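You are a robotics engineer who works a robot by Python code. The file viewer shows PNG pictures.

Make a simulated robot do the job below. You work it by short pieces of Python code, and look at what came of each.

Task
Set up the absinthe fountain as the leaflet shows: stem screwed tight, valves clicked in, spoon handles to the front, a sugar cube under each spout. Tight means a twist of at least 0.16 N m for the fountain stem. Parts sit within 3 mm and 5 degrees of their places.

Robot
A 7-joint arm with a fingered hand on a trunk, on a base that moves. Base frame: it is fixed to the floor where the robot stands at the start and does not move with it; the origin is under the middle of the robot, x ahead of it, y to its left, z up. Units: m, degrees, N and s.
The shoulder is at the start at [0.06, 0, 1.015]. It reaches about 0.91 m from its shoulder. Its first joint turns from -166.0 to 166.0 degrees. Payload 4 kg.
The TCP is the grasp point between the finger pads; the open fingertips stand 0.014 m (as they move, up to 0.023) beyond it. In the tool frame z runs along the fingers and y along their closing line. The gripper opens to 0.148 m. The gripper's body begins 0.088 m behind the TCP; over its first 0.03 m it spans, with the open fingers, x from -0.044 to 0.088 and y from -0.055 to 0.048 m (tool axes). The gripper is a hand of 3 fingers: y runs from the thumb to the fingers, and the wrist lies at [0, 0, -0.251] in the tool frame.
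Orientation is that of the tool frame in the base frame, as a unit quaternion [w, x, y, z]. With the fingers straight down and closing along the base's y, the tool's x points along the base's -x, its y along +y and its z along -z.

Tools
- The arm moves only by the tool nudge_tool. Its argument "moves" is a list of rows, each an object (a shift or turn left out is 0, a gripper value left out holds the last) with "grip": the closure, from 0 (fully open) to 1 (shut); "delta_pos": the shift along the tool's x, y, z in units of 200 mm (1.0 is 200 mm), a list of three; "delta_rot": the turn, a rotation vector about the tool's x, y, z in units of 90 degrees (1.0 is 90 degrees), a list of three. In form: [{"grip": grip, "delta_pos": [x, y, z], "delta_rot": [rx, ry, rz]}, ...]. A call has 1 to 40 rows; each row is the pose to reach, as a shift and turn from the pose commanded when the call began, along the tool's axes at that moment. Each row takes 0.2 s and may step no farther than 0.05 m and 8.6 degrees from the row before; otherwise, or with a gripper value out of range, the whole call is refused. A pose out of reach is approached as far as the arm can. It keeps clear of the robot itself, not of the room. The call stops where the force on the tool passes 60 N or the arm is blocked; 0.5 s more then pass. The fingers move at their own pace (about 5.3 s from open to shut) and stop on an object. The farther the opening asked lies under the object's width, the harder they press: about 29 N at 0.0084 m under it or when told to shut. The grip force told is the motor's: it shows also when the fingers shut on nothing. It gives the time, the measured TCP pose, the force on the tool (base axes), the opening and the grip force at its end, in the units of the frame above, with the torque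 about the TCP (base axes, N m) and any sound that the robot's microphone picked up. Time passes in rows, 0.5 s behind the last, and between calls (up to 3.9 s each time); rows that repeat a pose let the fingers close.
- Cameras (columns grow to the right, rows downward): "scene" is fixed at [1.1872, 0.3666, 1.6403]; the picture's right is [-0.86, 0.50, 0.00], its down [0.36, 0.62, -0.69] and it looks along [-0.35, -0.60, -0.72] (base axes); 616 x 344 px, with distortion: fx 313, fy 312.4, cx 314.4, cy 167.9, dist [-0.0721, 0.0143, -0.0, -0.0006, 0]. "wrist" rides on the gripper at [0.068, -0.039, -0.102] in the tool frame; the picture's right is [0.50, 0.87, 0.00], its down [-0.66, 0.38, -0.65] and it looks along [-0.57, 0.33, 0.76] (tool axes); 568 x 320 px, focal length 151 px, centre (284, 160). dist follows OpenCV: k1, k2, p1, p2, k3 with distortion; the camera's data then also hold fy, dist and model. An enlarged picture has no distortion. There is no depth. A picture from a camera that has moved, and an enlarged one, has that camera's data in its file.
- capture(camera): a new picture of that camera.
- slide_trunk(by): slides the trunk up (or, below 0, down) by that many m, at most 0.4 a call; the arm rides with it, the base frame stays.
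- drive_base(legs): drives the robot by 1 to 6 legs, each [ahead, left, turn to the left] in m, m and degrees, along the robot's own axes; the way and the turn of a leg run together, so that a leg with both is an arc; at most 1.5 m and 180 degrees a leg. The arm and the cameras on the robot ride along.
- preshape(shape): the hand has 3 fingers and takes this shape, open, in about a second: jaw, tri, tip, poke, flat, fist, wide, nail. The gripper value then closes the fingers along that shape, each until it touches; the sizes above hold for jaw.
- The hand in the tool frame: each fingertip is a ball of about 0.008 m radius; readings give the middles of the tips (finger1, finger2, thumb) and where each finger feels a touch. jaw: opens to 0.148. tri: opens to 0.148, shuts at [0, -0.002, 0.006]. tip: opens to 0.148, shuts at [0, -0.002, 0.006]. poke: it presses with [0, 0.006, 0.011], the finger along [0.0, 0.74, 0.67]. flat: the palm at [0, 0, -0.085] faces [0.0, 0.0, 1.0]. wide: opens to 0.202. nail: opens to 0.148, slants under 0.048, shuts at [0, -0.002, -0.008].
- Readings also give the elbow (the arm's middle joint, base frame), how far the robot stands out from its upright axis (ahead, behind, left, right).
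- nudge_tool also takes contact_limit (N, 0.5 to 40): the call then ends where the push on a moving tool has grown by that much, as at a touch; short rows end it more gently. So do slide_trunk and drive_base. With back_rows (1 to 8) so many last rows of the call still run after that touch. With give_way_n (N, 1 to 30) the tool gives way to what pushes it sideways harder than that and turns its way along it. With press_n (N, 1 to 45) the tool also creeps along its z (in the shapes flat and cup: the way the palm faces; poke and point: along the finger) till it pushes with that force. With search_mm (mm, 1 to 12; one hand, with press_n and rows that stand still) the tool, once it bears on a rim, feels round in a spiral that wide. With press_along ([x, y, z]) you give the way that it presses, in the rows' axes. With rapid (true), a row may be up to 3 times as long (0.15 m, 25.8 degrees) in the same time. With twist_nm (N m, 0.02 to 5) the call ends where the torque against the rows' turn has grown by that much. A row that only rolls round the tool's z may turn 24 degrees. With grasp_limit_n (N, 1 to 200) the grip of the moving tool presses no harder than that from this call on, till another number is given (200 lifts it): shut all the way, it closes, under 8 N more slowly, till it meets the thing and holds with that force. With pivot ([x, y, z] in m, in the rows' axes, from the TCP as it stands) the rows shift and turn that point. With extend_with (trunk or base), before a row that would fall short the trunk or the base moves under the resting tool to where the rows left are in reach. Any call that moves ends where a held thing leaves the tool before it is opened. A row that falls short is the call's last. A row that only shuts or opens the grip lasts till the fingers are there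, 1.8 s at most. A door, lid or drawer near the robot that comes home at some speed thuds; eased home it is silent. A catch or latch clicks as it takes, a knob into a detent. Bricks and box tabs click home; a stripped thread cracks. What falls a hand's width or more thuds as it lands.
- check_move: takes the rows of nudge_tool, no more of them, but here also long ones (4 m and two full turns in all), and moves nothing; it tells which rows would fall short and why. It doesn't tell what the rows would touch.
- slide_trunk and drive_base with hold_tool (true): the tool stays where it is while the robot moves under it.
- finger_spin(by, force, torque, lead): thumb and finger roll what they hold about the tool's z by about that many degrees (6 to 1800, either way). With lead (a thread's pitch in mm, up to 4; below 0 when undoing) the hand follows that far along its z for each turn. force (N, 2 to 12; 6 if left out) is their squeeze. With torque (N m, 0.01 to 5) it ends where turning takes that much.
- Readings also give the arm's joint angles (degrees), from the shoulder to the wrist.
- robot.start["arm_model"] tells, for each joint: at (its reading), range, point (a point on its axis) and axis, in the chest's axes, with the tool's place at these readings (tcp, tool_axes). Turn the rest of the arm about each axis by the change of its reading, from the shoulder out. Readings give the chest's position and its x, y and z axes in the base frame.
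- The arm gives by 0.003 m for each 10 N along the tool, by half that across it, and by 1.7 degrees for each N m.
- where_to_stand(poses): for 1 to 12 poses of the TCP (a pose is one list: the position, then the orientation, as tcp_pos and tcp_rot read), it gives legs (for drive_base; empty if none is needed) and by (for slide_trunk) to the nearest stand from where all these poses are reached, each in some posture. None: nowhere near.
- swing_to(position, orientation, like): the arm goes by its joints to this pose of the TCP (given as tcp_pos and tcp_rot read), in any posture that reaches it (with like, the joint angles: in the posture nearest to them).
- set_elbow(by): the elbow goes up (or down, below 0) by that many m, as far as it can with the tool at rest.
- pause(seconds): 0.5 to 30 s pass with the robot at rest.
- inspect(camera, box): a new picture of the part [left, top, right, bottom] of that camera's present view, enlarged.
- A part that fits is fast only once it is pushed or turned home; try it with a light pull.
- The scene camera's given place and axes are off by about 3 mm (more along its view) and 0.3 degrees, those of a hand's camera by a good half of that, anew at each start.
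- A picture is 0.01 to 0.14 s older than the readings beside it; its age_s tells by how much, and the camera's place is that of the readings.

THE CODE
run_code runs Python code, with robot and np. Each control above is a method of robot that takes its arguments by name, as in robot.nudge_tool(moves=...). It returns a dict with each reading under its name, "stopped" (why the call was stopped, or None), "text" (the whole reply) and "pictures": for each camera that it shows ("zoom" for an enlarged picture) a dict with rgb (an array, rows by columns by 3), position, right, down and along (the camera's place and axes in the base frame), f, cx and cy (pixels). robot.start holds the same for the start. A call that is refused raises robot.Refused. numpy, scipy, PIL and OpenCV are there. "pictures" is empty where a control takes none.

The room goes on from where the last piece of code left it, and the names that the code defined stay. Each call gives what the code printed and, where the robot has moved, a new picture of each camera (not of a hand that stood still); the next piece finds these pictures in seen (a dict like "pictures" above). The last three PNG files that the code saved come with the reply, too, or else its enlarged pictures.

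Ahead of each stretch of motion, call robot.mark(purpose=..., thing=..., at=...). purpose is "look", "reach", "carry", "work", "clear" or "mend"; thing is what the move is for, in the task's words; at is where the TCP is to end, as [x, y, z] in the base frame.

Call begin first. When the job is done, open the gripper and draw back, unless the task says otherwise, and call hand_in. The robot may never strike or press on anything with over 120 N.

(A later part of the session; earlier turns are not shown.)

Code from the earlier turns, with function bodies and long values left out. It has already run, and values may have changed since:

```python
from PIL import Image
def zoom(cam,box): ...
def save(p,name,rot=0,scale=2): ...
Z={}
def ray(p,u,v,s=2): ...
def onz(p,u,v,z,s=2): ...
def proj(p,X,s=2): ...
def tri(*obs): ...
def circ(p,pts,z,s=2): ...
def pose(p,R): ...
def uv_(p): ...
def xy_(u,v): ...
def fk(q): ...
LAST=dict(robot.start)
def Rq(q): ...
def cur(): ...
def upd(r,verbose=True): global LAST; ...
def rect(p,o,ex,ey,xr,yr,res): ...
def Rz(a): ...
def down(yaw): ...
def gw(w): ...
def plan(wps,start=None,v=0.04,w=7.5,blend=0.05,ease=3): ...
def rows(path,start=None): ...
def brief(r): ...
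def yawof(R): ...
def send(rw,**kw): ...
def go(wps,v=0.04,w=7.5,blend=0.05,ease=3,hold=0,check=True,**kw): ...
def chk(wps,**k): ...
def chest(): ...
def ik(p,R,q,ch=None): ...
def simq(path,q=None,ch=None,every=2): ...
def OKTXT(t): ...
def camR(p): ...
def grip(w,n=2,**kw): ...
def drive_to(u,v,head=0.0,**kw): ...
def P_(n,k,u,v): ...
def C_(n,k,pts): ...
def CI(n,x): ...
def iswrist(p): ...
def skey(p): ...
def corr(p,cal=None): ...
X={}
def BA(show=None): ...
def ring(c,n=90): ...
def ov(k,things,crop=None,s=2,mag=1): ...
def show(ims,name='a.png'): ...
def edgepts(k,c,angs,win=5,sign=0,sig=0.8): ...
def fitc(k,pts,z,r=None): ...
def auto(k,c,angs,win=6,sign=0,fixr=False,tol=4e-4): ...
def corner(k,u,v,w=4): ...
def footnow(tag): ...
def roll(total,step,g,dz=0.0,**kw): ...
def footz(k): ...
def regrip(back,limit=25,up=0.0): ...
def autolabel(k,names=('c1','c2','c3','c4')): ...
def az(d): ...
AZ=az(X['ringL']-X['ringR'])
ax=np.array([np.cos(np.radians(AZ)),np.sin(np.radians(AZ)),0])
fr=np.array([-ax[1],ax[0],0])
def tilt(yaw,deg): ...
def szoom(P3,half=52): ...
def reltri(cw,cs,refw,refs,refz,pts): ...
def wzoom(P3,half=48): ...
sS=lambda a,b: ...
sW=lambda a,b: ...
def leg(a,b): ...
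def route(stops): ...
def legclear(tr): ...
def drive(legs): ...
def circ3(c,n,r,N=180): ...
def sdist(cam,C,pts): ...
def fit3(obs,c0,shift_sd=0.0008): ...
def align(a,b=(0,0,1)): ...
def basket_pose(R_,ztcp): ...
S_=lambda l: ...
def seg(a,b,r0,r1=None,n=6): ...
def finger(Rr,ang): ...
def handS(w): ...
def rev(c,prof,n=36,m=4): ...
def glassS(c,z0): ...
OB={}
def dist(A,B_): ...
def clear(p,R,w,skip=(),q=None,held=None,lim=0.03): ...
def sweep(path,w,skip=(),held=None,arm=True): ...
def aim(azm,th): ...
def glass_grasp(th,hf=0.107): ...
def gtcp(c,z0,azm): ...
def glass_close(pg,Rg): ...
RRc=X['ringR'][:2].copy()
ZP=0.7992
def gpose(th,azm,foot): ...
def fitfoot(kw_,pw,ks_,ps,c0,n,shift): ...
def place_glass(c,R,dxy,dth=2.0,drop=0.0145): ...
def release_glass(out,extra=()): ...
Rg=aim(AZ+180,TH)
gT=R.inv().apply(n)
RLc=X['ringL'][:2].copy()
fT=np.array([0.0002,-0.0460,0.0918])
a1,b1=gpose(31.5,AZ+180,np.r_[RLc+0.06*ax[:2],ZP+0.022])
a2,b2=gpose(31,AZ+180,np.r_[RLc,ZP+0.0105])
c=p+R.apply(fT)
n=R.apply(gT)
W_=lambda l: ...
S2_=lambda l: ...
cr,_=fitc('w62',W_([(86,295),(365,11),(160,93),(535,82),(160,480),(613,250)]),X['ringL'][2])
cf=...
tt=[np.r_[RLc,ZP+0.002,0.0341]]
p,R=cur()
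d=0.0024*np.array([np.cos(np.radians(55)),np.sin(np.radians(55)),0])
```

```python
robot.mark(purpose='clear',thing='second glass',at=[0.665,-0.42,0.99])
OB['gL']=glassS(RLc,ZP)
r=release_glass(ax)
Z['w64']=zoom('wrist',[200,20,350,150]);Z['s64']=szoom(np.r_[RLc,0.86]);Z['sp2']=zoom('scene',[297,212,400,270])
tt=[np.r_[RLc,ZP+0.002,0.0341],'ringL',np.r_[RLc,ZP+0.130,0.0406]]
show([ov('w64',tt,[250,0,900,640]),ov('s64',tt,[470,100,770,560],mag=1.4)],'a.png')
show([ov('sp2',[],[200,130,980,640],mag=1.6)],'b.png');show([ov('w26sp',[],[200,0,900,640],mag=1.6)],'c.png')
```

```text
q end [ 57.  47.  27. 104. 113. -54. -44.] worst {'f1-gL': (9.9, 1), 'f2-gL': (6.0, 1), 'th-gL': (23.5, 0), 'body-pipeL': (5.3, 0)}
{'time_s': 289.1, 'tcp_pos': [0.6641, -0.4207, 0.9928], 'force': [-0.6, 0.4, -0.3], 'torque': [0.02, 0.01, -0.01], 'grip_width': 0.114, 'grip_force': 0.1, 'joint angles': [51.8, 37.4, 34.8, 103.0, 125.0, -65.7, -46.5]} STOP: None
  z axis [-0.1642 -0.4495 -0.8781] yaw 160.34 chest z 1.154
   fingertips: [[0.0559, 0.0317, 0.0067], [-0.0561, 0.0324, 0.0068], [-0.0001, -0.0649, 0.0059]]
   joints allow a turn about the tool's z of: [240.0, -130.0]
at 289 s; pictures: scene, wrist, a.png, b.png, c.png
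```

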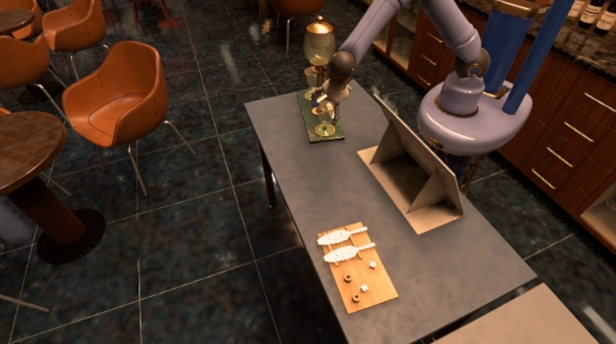

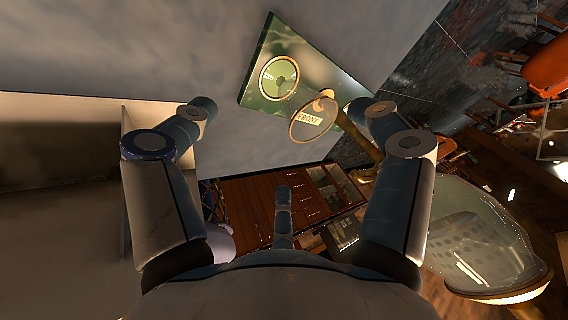

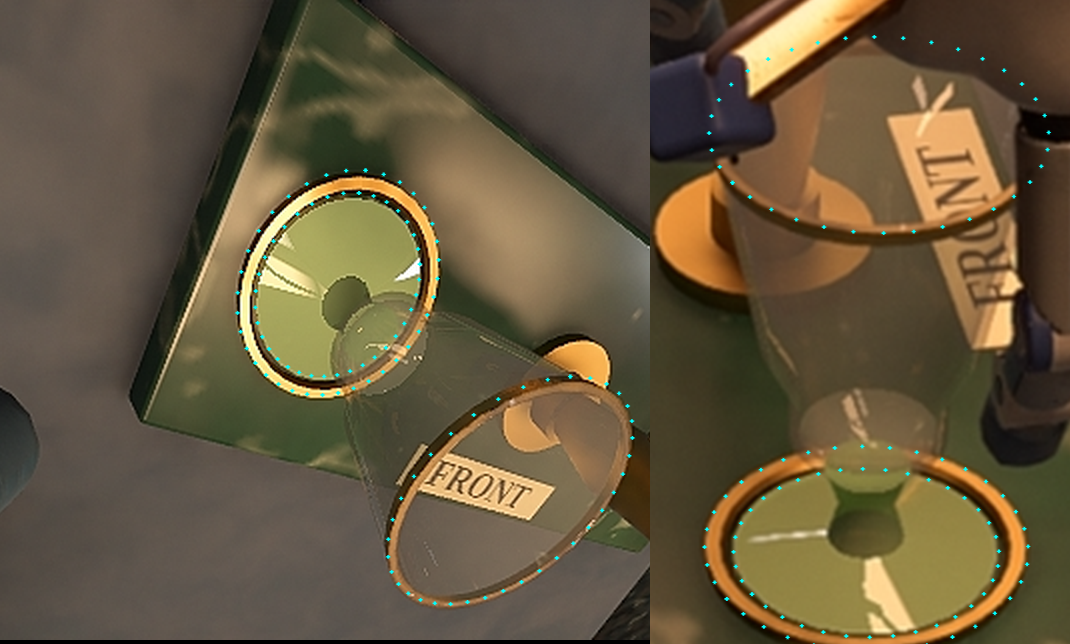

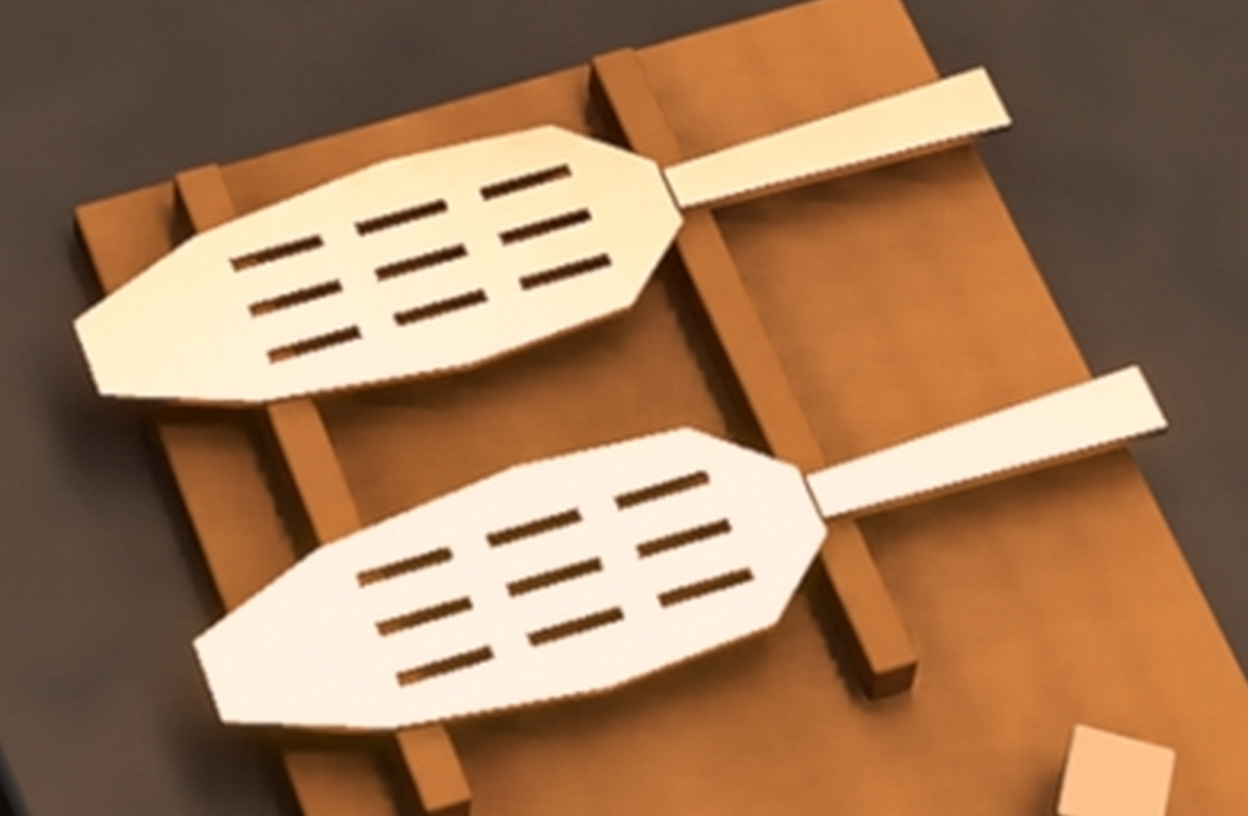

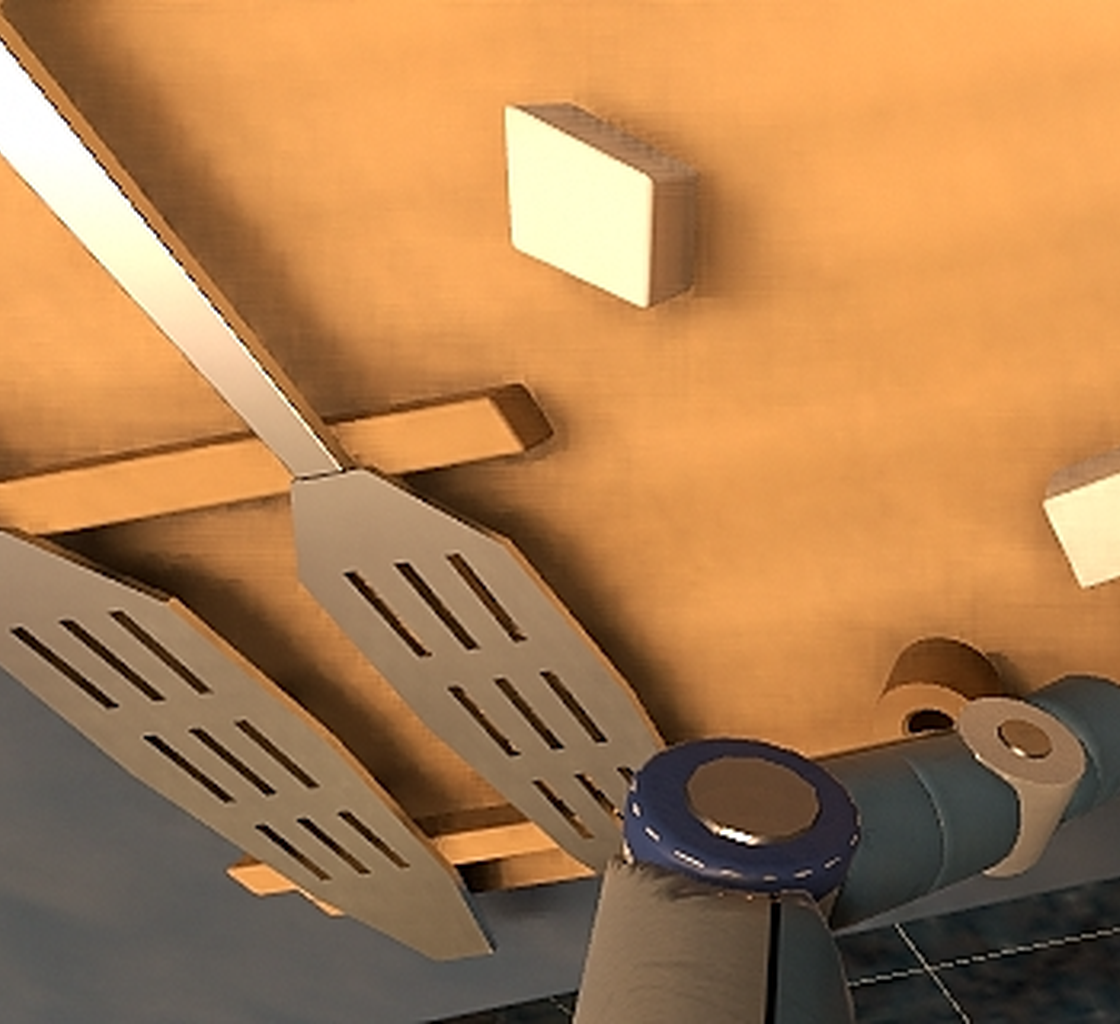

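```python
sc=lambda q:(200+q[0]/1.6,130+q[1]/1.6);wc=lambda q:(200+q[0]/1.6,q[1]/1.6)
for i,(a,b) in enumerate([((292,480),(798,465)),((358,469),(828,531)),((299,578),(683,427)),((503,541),(779,622)),((438,961),(73,322)),((489,952),(99,394)),((167,601),(634,305))]):
    P_(f'sp{i}','w26sp',*wc(a));P_(f'sp{i}','sp2',*sc(b))
P_('rail','w26sp',*wc((523,451)));P_('rail','sp2',*sc((875,675)))
for i,q in enumerate([(505,106),(651,177),(647,307),(513,244)]): P_(f'cu1{i}','w26sp',*wc(q))
for i,q in enumerate([(456,197),(487,278),(414,301),(379,226)]): P_(f'cu2{i}','w26',*q)
BA([f'sp{i}' for i in range(7)]+['rail','bd1','bd2']+[f'cu{a}{i}' for a in (1,2) for i in range(4)])
ZS=np.mean([X[f'sp{i}'][2] for i in range(7)]);print('spoon top',ZS)
oA=[(73,322),(196,236),(390,160),(551,124),(657,160),(664,170),(983,67),(1012,122),(681,208),(684,219),(634,305),(470,362),(255,402),(99,394)]
oB=[(193,643),(318,548),(514,466),(683,427),(798,465),(807,476),(1137,365),(1168,425),(825,518),(828,531),(779,622),(610,686),(392,728),(222,720)]
SP={}
for nm,o in (('A',oA),('B',oB)):
    Pp=np.array([onz(corr(Z['sp2']),*sc(q),ZS) for q in o]);tipc=(Pp[0]+Pp[-1])/2;endc=(Pp[6]+Pp[7])/2;e=(endc-tipc);L=np.linalg.norm(e);e/=L;l=np.array([-e[1],e[0],0])
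    SP[nm]=(tipc,e);print(nm,tipc,az(e),L);loc=np.c_[(Pp-tipc)@e,(Pp-tipc)@l];print(np.round(loc.T*1000,1))
for q in [(378,630),(471,603),(509,590),(600,563),(639,552),(731,525)]: print(round((onz(corr(Z['sp2']),*sc(q),ZS)-tipc)@e*1000,1),end=' ')
A_=onz(corr(Z['w26sp']),*wc((100,157)),ZS)
print('\nthick',[np.round((proj(corr(Z['w26sp']),A_-[0,0,t])-[200,0])*1.6) for t in (0,0.002,0.003,0.004)])
```

```text
scene [-1.1912  0.5876 -2.1688  3.002  -0.2405  0.5464] wrist [ 0.0791 -0.2449 -0.2717 -1.3081  0.8005 -0.977 ]
sp0 [0.8402 0.0149 0.7983] sd mm [0.5 0.7 1.9]
sp1 [0.8427 0.0268 0.7994] sd mm [0.5 0.7 1.9]
sp2 [ 0.8514 -0.001   0.7971] sd mm [0.5 0.7 1.9]
sp3 [0.8585 0.0357 0.7984] sd mm [0.5 0.7 1.9]
sp4 [ 0.9272 -0.0667  0.7981] sd mm [0.5 0.7 1.9]
sp5 [ 0.93   -0.0535  0.7978] sd mm [0.5 0.7 1.9]
sp6 [ 0.8464 -0.0228  0.7984] sd mm [0.5 0.7 1.9]
rail [0.8495 0.0494 0.7962] sd mm [0.5 0.7 1.9]
bd1 [0.8215 0.1942 0.7869] sd mm [0.6 0.6 1.7]
bd2 [ 0.7663 -0.0592  0.7872] sd mm [0.5 0.5 1.7]
cu10 [0.82   0.0859 0.8035] sd mm [0.6 0.7 2.2]
cu11 [0.8306 0.0955 0.8005] sd mm [0.6 0.7 2.1]
cu12 [0.8415 0.0842 0.8013] sd mm [0.5 0.7 2. ]
cu13 [0.8302 0.0742 0.8024] sd mm [0.5 0.7 2. ]
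cu20 [0.885  0.1379 0.802 ] sd mm [0.5 0.5 1.8]
cu21 [0.9007 0.1373 0.8021] sd mm [0.6 0.6 1.8]
cu22 [0.8999 0.1217 0.8015] sd mm [0.5 0.6 1.8]
cu23 [0.8844 0.1225 0.8021] sd mm [0.5 0.5 1.8]
spoon top 0.798214559131667
A [ 0.9288 -0.0598  0.7982] 167.91520809170726 0.16256633537188195
[[  0.1  24.6  60.4  88.6 102.9 103.3 162.5 162.6 103.2 102.8  88.7  59.3  23.5  -0.1]
 [  7.   16.   19.8  18.    5.9   3.7   5.7  -5.7  -4.   -6.1 -18.6 -20.1 -16.2  -7. ]]
B [ 0.9415 -0.001   0.7982] 167.92137617952991 0.16252767604302262
[[  0.   24.3  59.3  87.8 102.8 103.4 162.5 162.5 103.1 102.7  89.   59.5  24.7  -0. ]
 [  6.9  16.2  20.1  18.2   6.1   3.9   5.8  -5.8  -3.9  -6.2 -18.4 -20.3 -16.3  -6.9]]
28.4 44.0 50.5 66.0 72.6 88.4 
thick [array([100., 157.]), array([114., 156.]), array([121., 156.]), array([128., 155.])]
at 289 s; pictures: none, as the robot has not moved
```

```python
SPO=np.array([(0,7),(24.4,16.2),(59.5,20.1),(88.6,18.3),(102.8,6.1),(103.2,3.9),(162.5,5.75)])/1000;SPO=np.r_[SPO,SPO[::-1]*[1,-1]]
def spoonpts(tip,e,up=(0,0,1)):
    l=np.cross(up,e);l/=np.linalg.norm(l);return tip+SPO[:,:1]*e+SPO[:,1:]*l
SG=0.136;ZG=ZS-0.0016+0.0052
def spoon_tcp(nm): t,e=SP[nm];return np.r_[(t+SG*e)[:2],ZG]
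YS=az(SP['A'][1])-180;Rs=down(YS);gA=spoon_tcp('A')+Rs.apply([0,0.0025,0])
wp=[([0.72,-0.33,1.03],aim(AZ+180-35,15),gw(0.03)),([0.78,-0.15,0.98],down(-310),gw(0.03)),(gA+[0,0,0.09],Rs,None),(gA+[0,0,0.028],Rs,None)]
path=chk(wp,v=0.035,w=8);sweep(path,0.115)
plL=np.r_[RLc+fr[:2]*(SG-0.054),0.9365];plR=np.r_[RRc+fr[:2]*(SG-0.054),0.9365];Rp=down(AZ-90)
print(fr,clear(plL,Rp,0.03),clear(plR,Rp,0.03))
```

```text
26 rows: every row is in reach
fingertips at the last pose, as now bent (base frame): [[0.749, 0.016, 0.823], [0.858, -0.007, 0.823], [0.783, -0.09, 0.823]]
q end [  3.  63.  14.  73. 163. -46. 130.] worst {}
[-0.9414  0.3372  0.    ] {'f2-gL': 11.6, 'body-pipeL': 27.0} {'f2-pipeR': 27.9, 'f2-gR': 11.6, 'body-pipeR': 26.9}
at 289 s; pictures: scene, wrist
```

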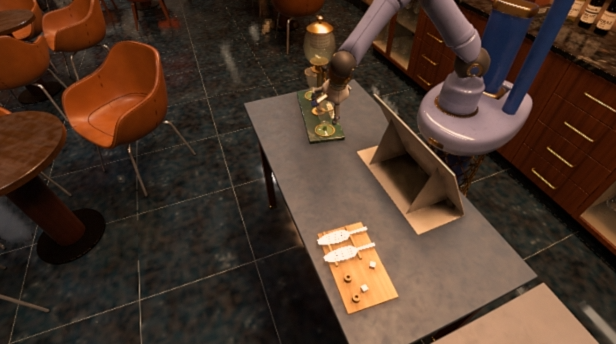

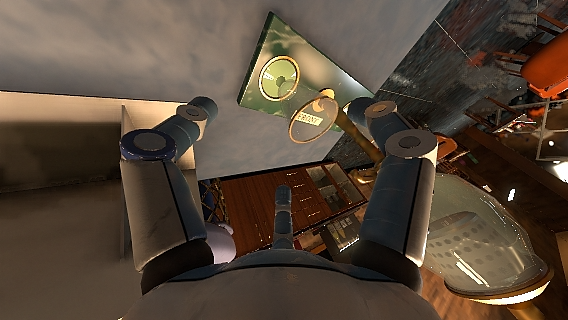

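```python
robot.mark(purpose='reach',thing='spoon',at=[float(x) for x in gA])
gA=spoon_tcp('A')+Rs.apply([0,0.003,0])
wp=[([0.72,-0.33,1.03],aim(AZ+180-35,15),gw(0.03)),([0.78,-0.15,0.98],down(-310),gw(0.03)),(gA+[0,0,0.09],Rs,None),(gA+[0,0,0.022],Rs,None)]
r=go(wp,v=0.035,w=8,hold=1);print(r['elbow'])
Z['w65']=zoom('wrist',[205,85,365,200]);Z['s65']=szoom(gA)
tt=[spoonpts(*SP['A']),spoonpts(*SP['B'])]
show([ov('w65',tt)],'a.png');print(corr(Z['w65'])['position']-cur()[1].apply([0.0688,-0.0382,-0.102]),gA)
```

```text
{'time_s': 294.7, 'tcp_pos': [0.7961, -0.0271, 0.8218], 'force': [-0.2, 0.0, 0.4], 'torque': [-0.01, 0.03, 0.0], 'grip_width': 0.0299, 'grip_force': 0.1, 'joint angles': [11.3, 66.9, 30.0, 72.1, 143.3, -50.5, 141.2]} STOP: None
  z axis [-0.0004 -0.004  -1.    ] yaw -12.05 chest z 1.1534
   fingertips: [[0.0198, 0.0118, 0.0062], [-0.0198, 0.0113, 0.0061], [0.0003, -0.0228, 0.0069]]
   joints allow a turn about the tool's z of: [40.0, -330.0]
[0.5763, -0.1784, 1.2557]
[ 0.7951 -0.0277  0.8211] [ 0.7965 -0.0284  0.8018]
at 295 s; pictures: scene, wrist, a.png
```

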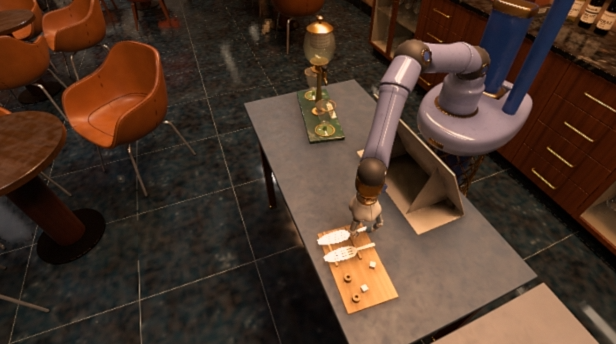

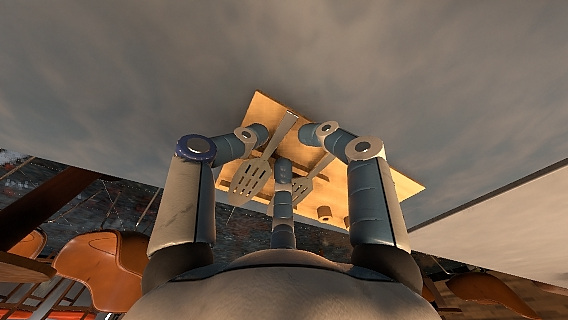

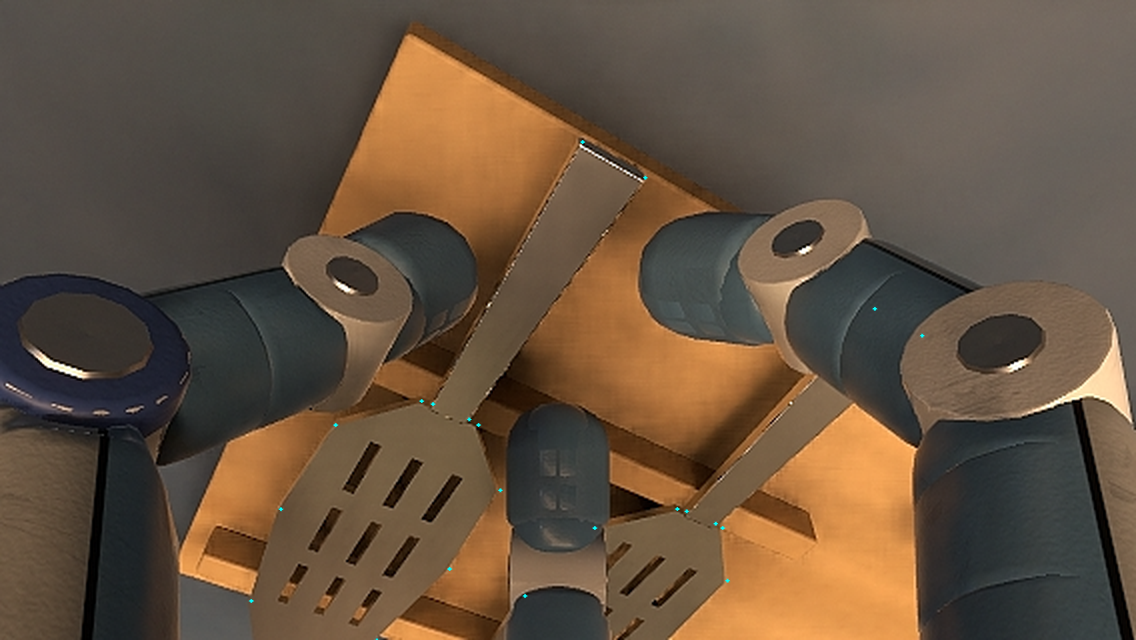

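```python
print(cur(), gA, plL, plR)
```

```text
(array([ 0.7961, -0.0271,  0.8218]), Rotation.from_matrix(array([[-0.978 ,  0.2087, -0.0004],
                            [ 0.2087,  0.978 , -0.004 ],
                            [-0.0004, -0.004 , -1.    ]]))) [ 0.7965 -0.0284  0.8018] [ 0.5539 -0.479   0.9365] [ 0.4628 -0.7336  0.9365]
at 295 s; pictures: none, as the robot has not moved
```

```python
a=robot.capture(camera='scene')['pictures']['scene'];b=robot.capture(camera='wrist')['pictures']['wrist']
Image.fromarray(a['rgb']).resize((1232,688),Image.LANCZOS).save('s.png')
Image.fromarray(b['rgb']).resize((1136,640),Image.LANCZOS).save('w.png')
print(LAST['text'])
print([k for k in Z.keys()])
```

```text
time_s: 294.7
tcp_pos: [0.7961, -0.0271, 0.8218]
tcp_rot: [0.0, 0.105, 0.995, -0.002]
force: [-0.2, 0.0, 0.4]
torque: [-0.01, 0.03, 0.0]
grip_width: 0.0299
grip_force: 0.1
shape: jaw
fingertips: [[0.0198, 0.0118, 0.0062], [-0.0198, 0.0113, 0.0061], [0.0003, -0.0228, 0.0069]]
joint angles: [11.3, 66.9, 30.0, 72.1, 143.3, -50.5, 141.2]
elbow: [0.5763, -0.1784, 1.2557]
joints allow a turn about the tool's z of: [40.0, -330.0]
trunk travel left (down, up): [-0.589, 0.001]
robot x, y, heading: [0.1963, -0.2114, 12.4]
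stands out: [0.692, 0.34, 0.312, 0.308]
chest position: [0.1956, -0.2145, 1.1534]
chest axes: [[0.9771, 0.2127, -0.0002], [-0.2127, 0.9771, 0.0], [0.0002, 0.0001, 1.0]]
['base', 'urn', 'stem', 'gl1', 'spoons', 'valves', 'gl2', 'w0a', 'w0b', 'full', 'rob', 'w0', 'hand0', 'wb', 'rob2', 'legL', 'legR', 'room', 'rob3', 'above', 'w1a', 'w1b', 'w1c', 'w1d', 'w2s', 's2h', 'w2l', 'w2r', 'w2ring', 'w2tip', 'w3', 'w3l', 'w4', 'w4r', 'w4g', 's4', 'w4b', 's4b', 'w5', 's5', 'w5b', 'w5u', 'w6', 's6', 'w7', 's7', 'w8', 's8', 'w9', 's9', 'w9u', 'w9p', 's10', 'w10u', 'w10p', 's11', 'w12g', 'w12', 'w13', 's13', 'w14', 'w14g', 'w15', 'w15b', 'w16', 'w17', 's17', 'w18', 's18', 's19', 'w19', 'w20', 'w20all', 's20', 'w21', 'w22', 's22', 'w23', 's23', 'w24', 's24', 's25', 'w25', 'w26', 'w26sp', 'w26c', 'w27', 'w28', 's28', 'w29', 's29', 'w30', 's30', 'w31', 'w32', 's33', 's33b', 'w34', 'w35', 's35', 'w36', 's36', 'w37', 's37', 'w38', 's38', 'w39', 's39', 'w40', 's40', 'w41', 's41', 'w42', 's42', 'w43', 's43', 'w44', 's44', 'w45', 's45', 'w46', 's46', 'w47', 'w48', 's48', 'w49', 's49', 'w50', 's50', 'w51', 's51', 'w52', 'w53', 's53', 'w54', 's54', 'w55', 's55', 'w56', 's56', 'w57', 's57', 'w58', 's58', 'w59', 'w60', 'w61', 's61', 'w62', 's62', 'w63', 's63', 'w64', 's64', 'sp2', 'w65', 's65']
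at 295 s; pictures: s.png, w.png
```

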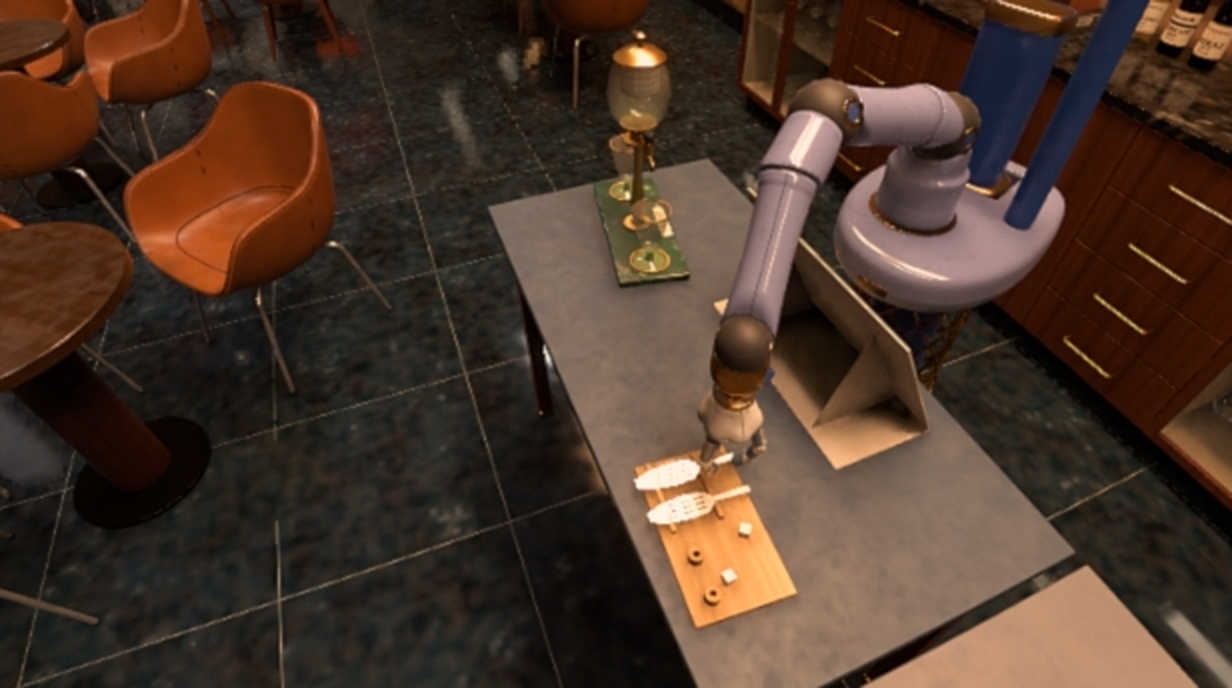

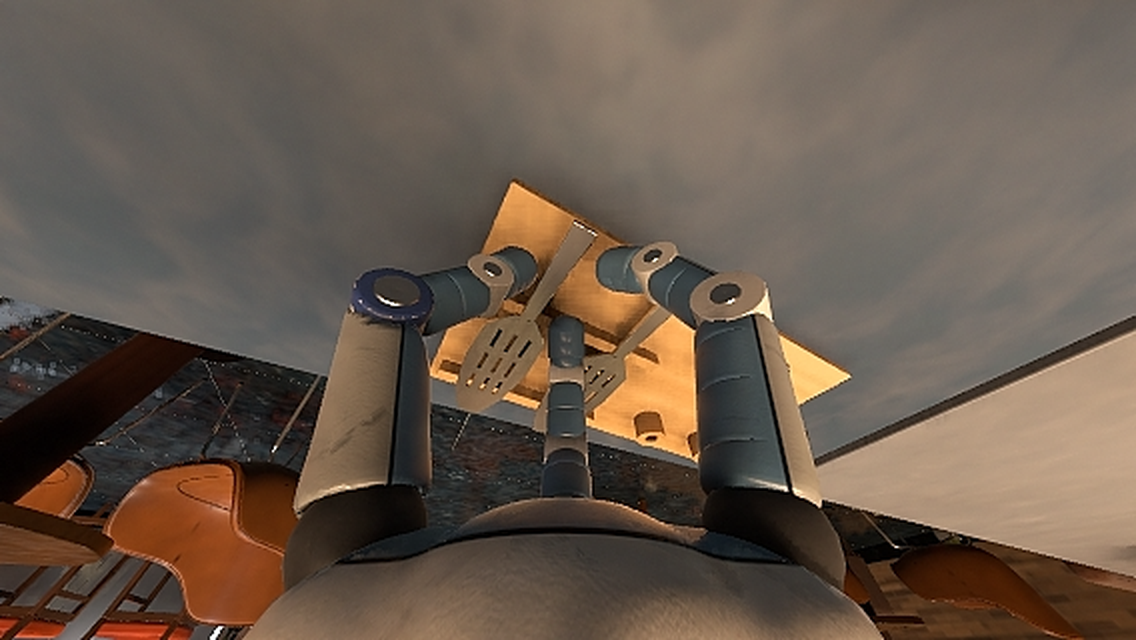

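```python
robot.mark(purpose='reach',thing='spoon',at=[float(x) for x in gA])
r=go([(gA+[0,0,0.0003],Rs,gw(0.022))],v=0.008,contact_limit=4)
if not r['stopped']:
    r=send([dict(grip=1.0)]*3,grasp_limit_n=7)
Z['w66']=wzoom(gA+[0.02,-0.004,0],70)
show([ov('w66',[spoonpts(*SP['A'])])])
```

```text
{'time_s': 296.3, 'tcp_pos': [0.7965, -0.0277, 0.8037], 'force': [0.6, 0.7, 1.2], 'torque': [0.0, 0.01, 0.0], 'grip_width': 0.0209, 'grip_force': 0.0, 'joint angles': [11.3, 68.9, 29.4, 71.6, 142.6, -48.6, 141.1]} STOP: None
  z axis [ 0.0024  0.0038 -1.    ] yaw -12.17 chest z 1.1534
   fingertips: [[0.0162, 0.0089, 0.0065], [-0.0172, 0.0096, 0.0055], [0.0003, -0.0182, 0.0061]]
   touch: [[0.0173, 0.0055, 0.0152], -, [0.002, -0.0197, 0.0148]]
   joints allow a turn about the tool's z of: [40.0, -320.0]
{'time_s': 298.4, 'tcp_pos': [0.7965, -0.0281, 0.8037], 'force': [-1.0, -1.4, 1.6], 'torque': [-0.04, 0.03, -0.02], 'grip_width': 0.0034, 'grip_force': 0.1, 'joint angles': [11.3, 68.9, 29.4, 71.5, 142.6, -48.6, 141.1]} STOP: None
  z axis [ 0.0024  0.0038 -1.    ] yaw -12.17 chest z 1.1535
   mean force: [-0.41, 0.04, 1.64]
   fingertips: [[0.0052, 0.0027, 0.0061], [-0.0087, 0.0046, 0.0057], [-0.0011, -0.0122, 0.0058]]
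   touch: [-, -, [0.0012, -0.0118, 0.0116]]
   joints allow a turn about the tool's z of: [40.0, -320.0]
at 298 s; pictures: scene, wrist, a.png
```

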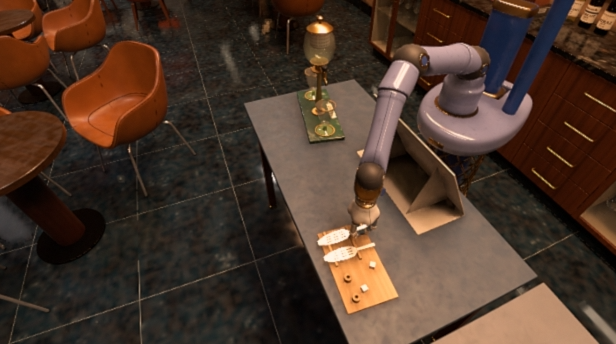

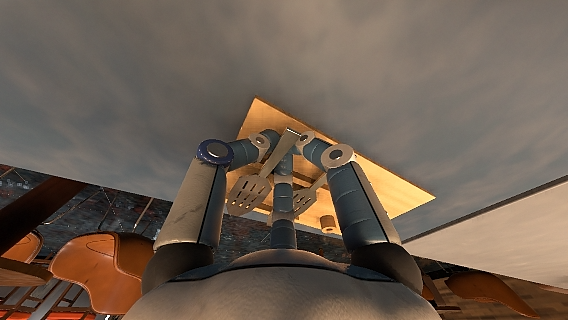

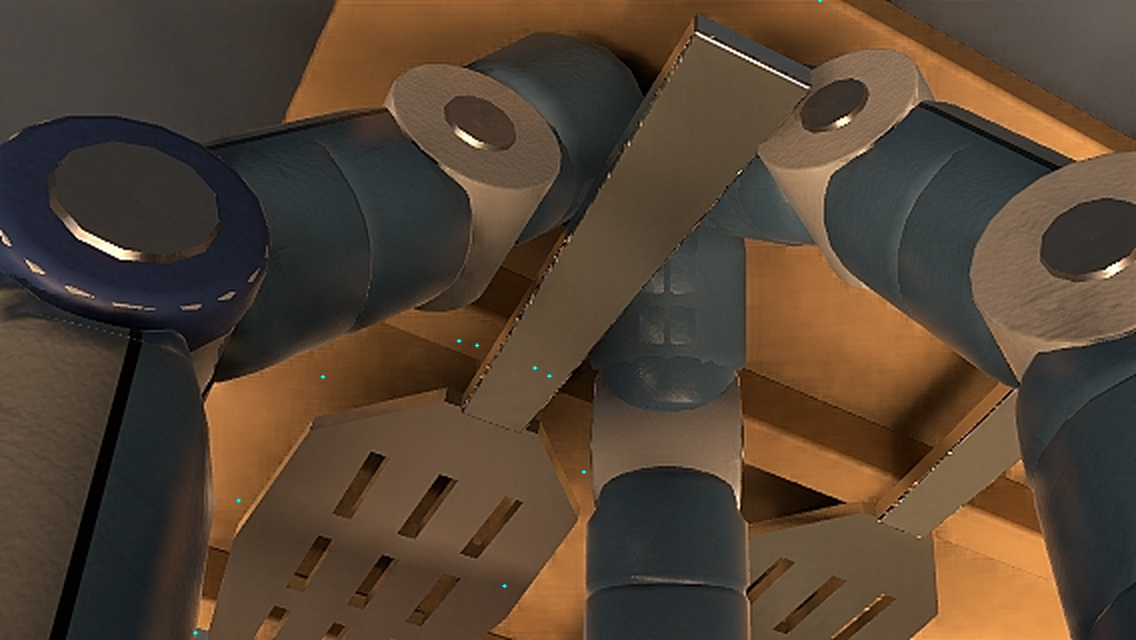

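```python
Z['s66']=szoom(gA+[0.05,0.0,0],40)
Z['w66b']=zoom('wrist',[204,110,364,235])
show([ov('s66',[spoonpts(*SP['A']),spoonpts(*SP['B'])])],'a.png')
show([ov('w66b',[spoonpts(*SP['A']),spoonpts(*SP['B'])])],'b.png')
show([ov('w65',[spoonpts(*SP['A']),spoonpts(*SP['B'])])],'c.png')
print(SPO)
```

```text
[[ 0.      0.007 ]
 [ 0.0244  0.0162]
 [ 0.0595  0.0201]
 [ 0.0886  0.0183]
 [ 0.1028  0.0061]
 [ 0.1032  0.0039]
 [ 0.1625  0.0057]
 [ 0.1625 -0.0057]
 [ 0.1032 -0.0039]
 [ 0.1028 -0.0061]
 [ 0.0886 -0.0183]
 [ 0.0595 -0.0201]
 [ 0.0244 -0.0162]
 [ 0.     -0.007 ]]
at 298 s; pictures: a.png, b.png, c.png
```

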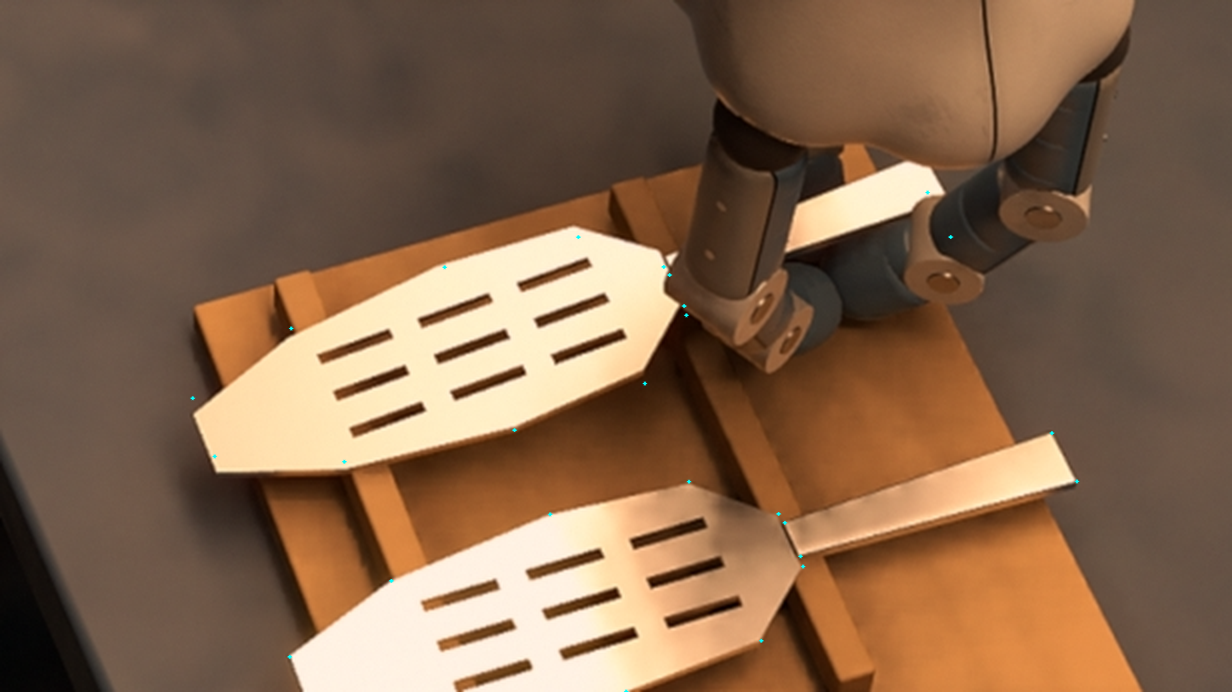

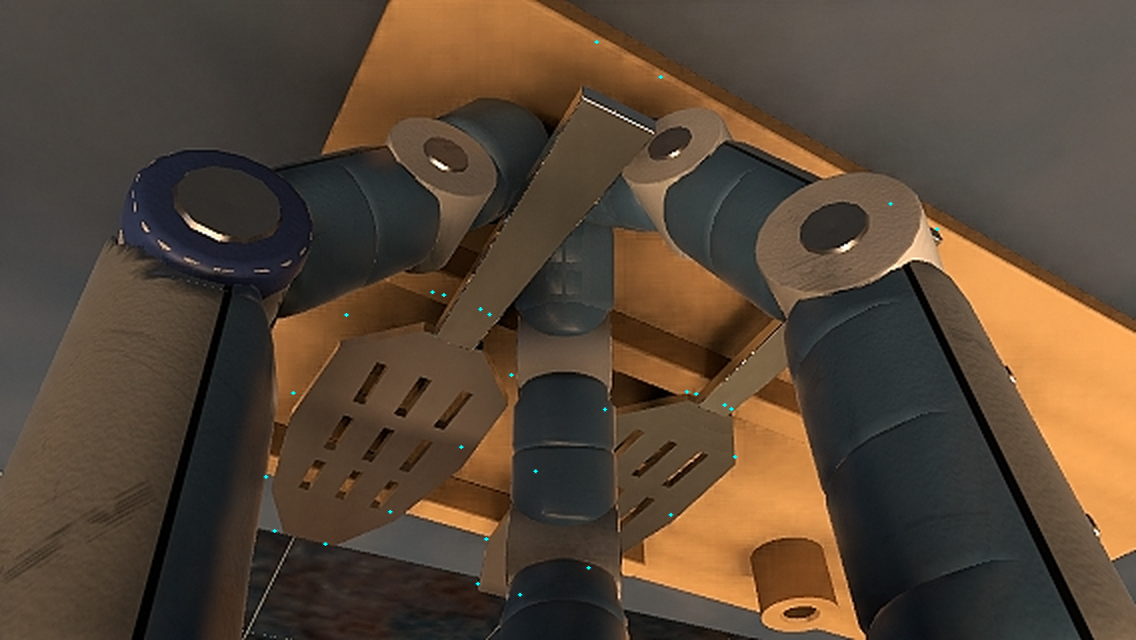

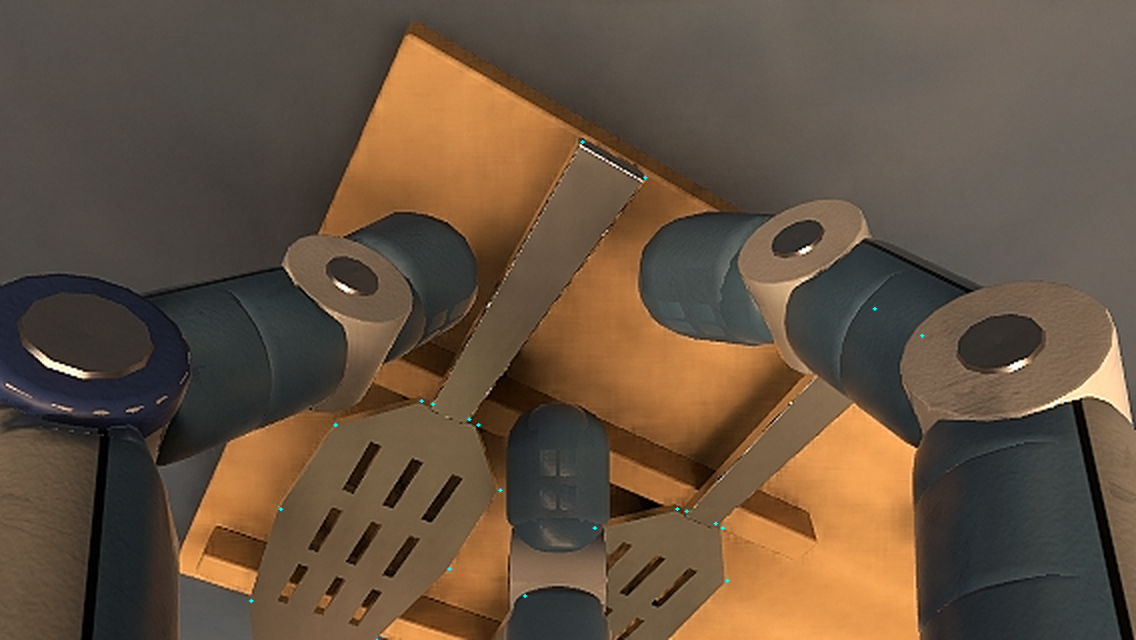

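```python
from scipy.optimize import least_squares
cw=corr(Z['w66b']);cs=corr(Z['s66']);c5=corr(Z['w65'])
print([k for k in X if k.startswith(('b','r','sp'))][:80])
for nm,w_,s_ in [('endR',(582,97),(920,160)),('shR',(337,343),(574,227)),('shL',(505,400),(643,371)),('tipR',(285,534),(194,413)),('tipL',(335,546),(217,472)),('B neckR',(699,403),(785,523)),('B neckL',(729,415),(802,556)),('B shL',(733,464),(761,641))]:
    print(nm,tri((cw,*w_),(cs,*s_)))
print('board corner near right',tri((c5,408,35),(cs,855,133)))
print('board corner far right',tri((c5,181,556),(cs,196,306)))
Z['w66c']=zoom('wrist',[262,150,342,195])
Z['s66b']=szoom(np.array([0.85,0.03,0.79]),40)
show([ov('w66c',[spoonpts(*SP['B'])])],'a.png');show([ov('s66b',[spoonpts(*SP['B'])])],'b.png')
```

```text
['bask', 'ringL', 'ringR', 'bd1', 'bd2', 'rail', 'sp0', 'sp1', 'sp2', 'sp3', 'sp4', 'sp5', 'sp6']
endR (array([ 0.7715, -0.0329,  0.8105]), [0.1, 0.1])
shR (array([ 0.8402, -0.0592,  0.804 ]), [0.4, 0.4])
shL (array([ 0.8472, -0.0237,  0.8039]), [0.4, 0.4])
tipR (array([ 0.9288, -0.0639,  0.7979]), [0.1, 0.1])
tipL (array([ 0.9315, -0.0502,  0.7976]), [0.2, 0.2])
B neckR (array([0.8405, 0.0175, 0.8   ]), [0.0, 0.0])
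B neckL (array([0.842 , 0.0253, 0.8003]), [0.0, 0.0])
B shL (array([0.8596, 0.0355, 0.7995]), [0.5, 0.5])
board corner near right (array([ 0.7661, -0.0599,  0.7831]), [1.2, 1.2])
board corner far right (array([ 0.9108, -0.0925,  0.7828]), [0.7, 0.7])
at 298 s; pictures: a.png, b.png
```

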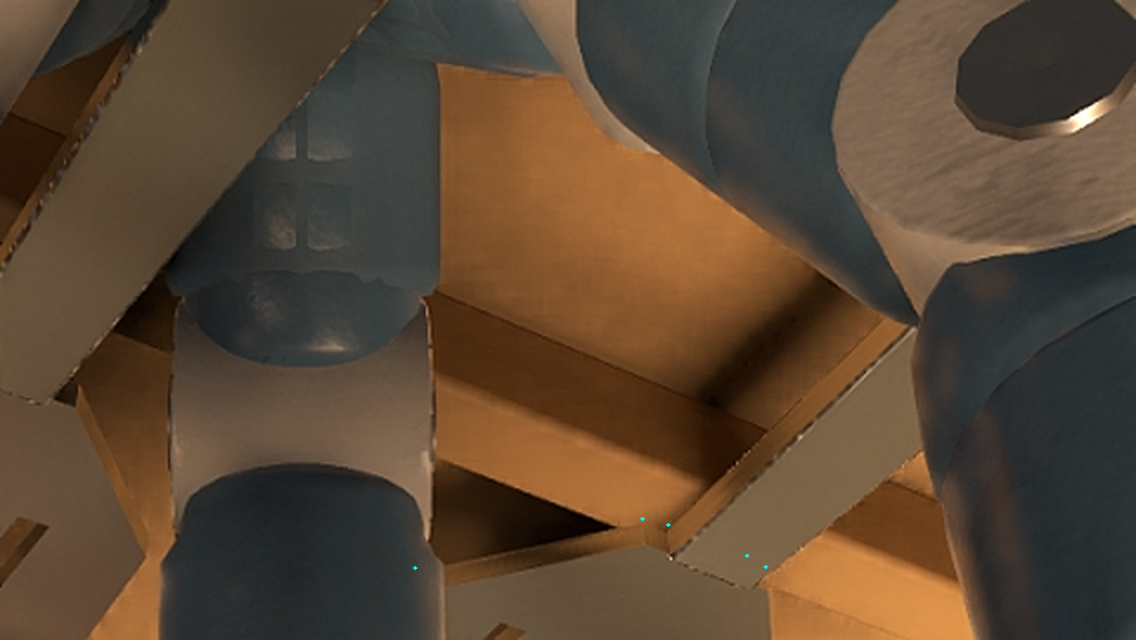

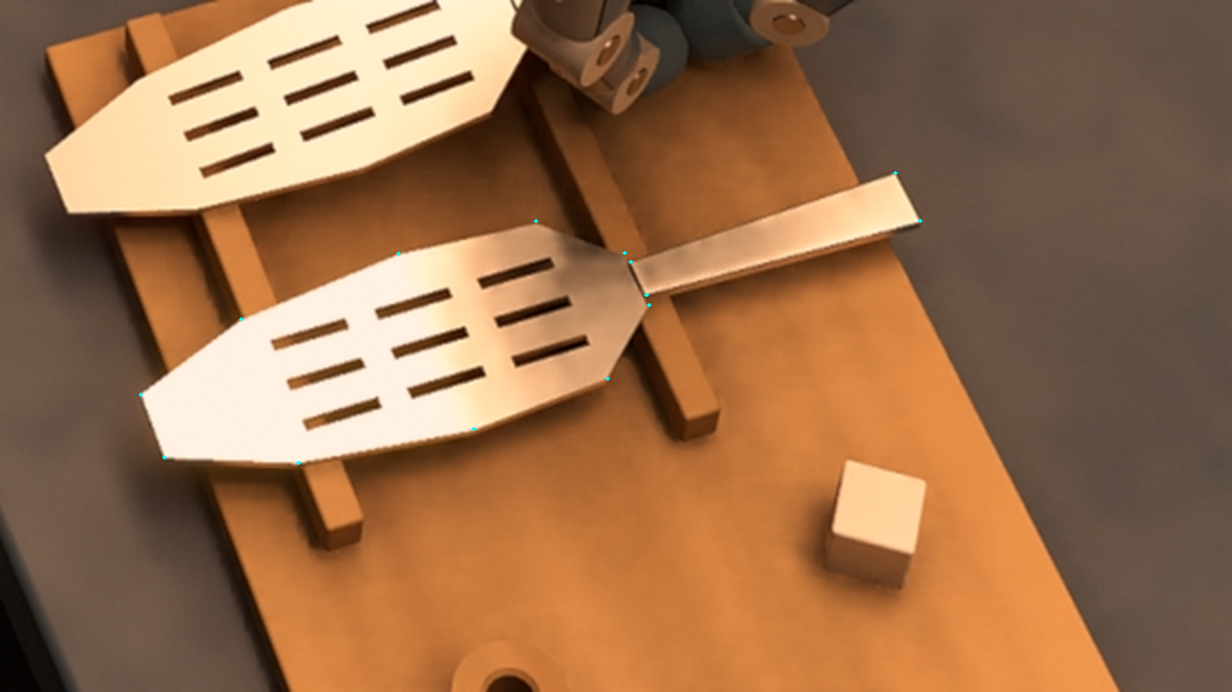

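```python
cc=corr(Z['w66c'])
def vert(c,top1,top2,bots,z):
    A=onz(c,*top1,z);B=onz(c,*top2,z);n=np.cross(B-A,[0,0,1]);out=[]
    for b in bots:
        o,d=ray(c,*b);t=(A-o)@n/(d@n);out.append(round((z-(o+t*d)[2])*1000,2))
    return az(B-A),out
print('rail',vert(cc,(442,367),(700,482),[(442,292),(765,431)],0.797))
print('handle',vert(cc,(672,555),(910,330),[(670,528),(883,319)],0.800))
print('blade',vert(cc,(445,586),(645,545),[(445,566),(645,526)],0.7995))
cb=corr(Z['s66b'])
print('rail s',vert(cb,(684,421),(719,410),[(681,440),(715,431)],0.795))
print('cube s',vert(cb,(831,538),(913,555),[(824,570),(902,588)],0.802))
show([ov('s66b',[],crop=(620,330,780,470),mag=4),ov('w66c',[],crop=(600,400,800,600),mag=3)])
for k,p in enumerate(LAST['fingertips']): print(cur()[0]+cur()[1].apply(p))
```

```text
rail (75.41591074499792, [np.float64(8.04), np.float64(9.22)])
handle (169.1809514353224, [np.float64(2.48), np.float64(2.86)])
blade (126.51831178094976, [np.float64(1.96), np.float64(1.82)])
rail s (168.09780662322046, [np.float64(7.88), np.float64(8.64)])
cube s (137.07193546814204, [np.float64(13.08), np.float64(13.77)])
[ 0.792  -0.0243  0.7976]
[ 0.806  -0.0254  0.798 ]
[ 0.795  -0.0402  0.7979]
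at 298 s; pictures: a.png
```

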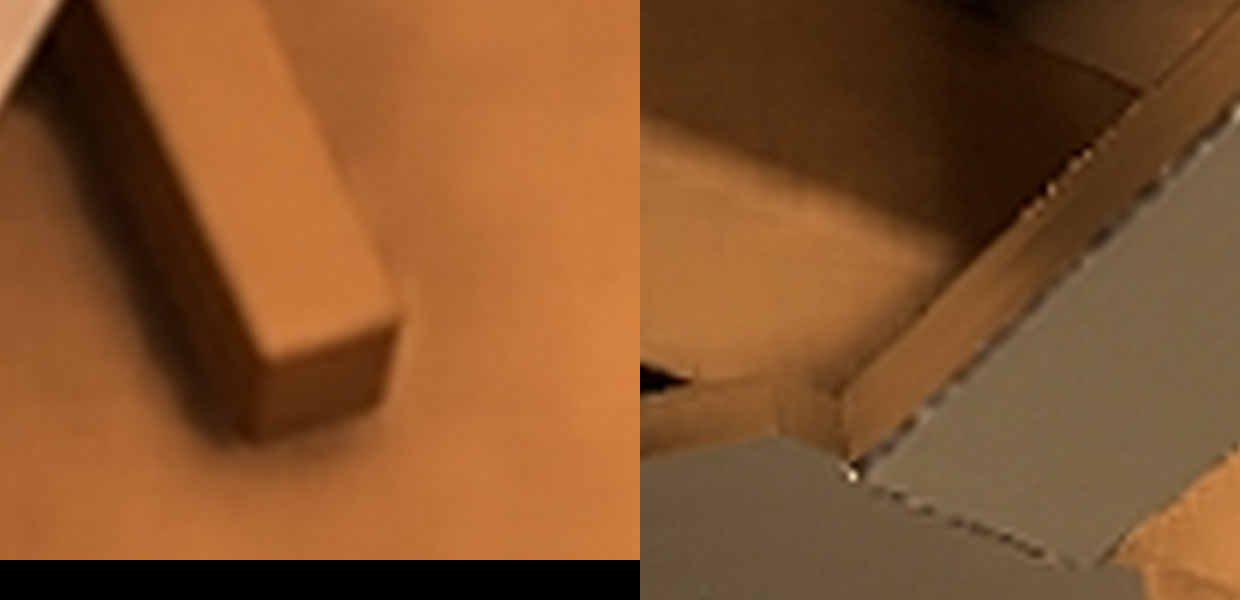

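```python
def ballpts(c,P,r=0.008,n=24):
    d=P-c['position'];d/=np.linalg.norm(d);a=np.cross(d,[0.1,0.2,1]);a/=np.linalg.norm(a);b=np.cross(d,a)
    t=np.linspace(0,2*np.pi,n,endpoint=False);return np.r_[[P],P+r*(np.cos(t)[:,None]*a+np.sin(t)[:,None]*b)]
p66,R66=cur();T66=[p66+R66.apply(t) for t in LAST['fingertips']]
p65=np.array([0.7961,-0.0271,0.8218]);R65=Rq([0.0,0.105,0.995,-0.002]);T65=[p65+R65.apply(t) for t in [[0.0198, 0.0118, 0.0062], [-0.0198, 0.0113, 0.0061], [0.0003, -0.0228, 0.0069]]]
show([ov('w65',[ballpts(corr(Z['w65']),t) for t in T65],crop=(250,180,850,560),mag=2)],'a.png')
show([ov('s66',[ballpts(corr(Z['s66']),t-[0.001,0.001,0.0018]) for t in T66],crop=(650,130,1110,400),mag=2.5)],'b.png')
show([ov('s65',[ballpts(corr(Z['s65']),t-[0.001,0.0006,0.0007]) for t in T65])],'c.png')
```

```text
at 298 s; pictures: a.png, b.png, c.png
```

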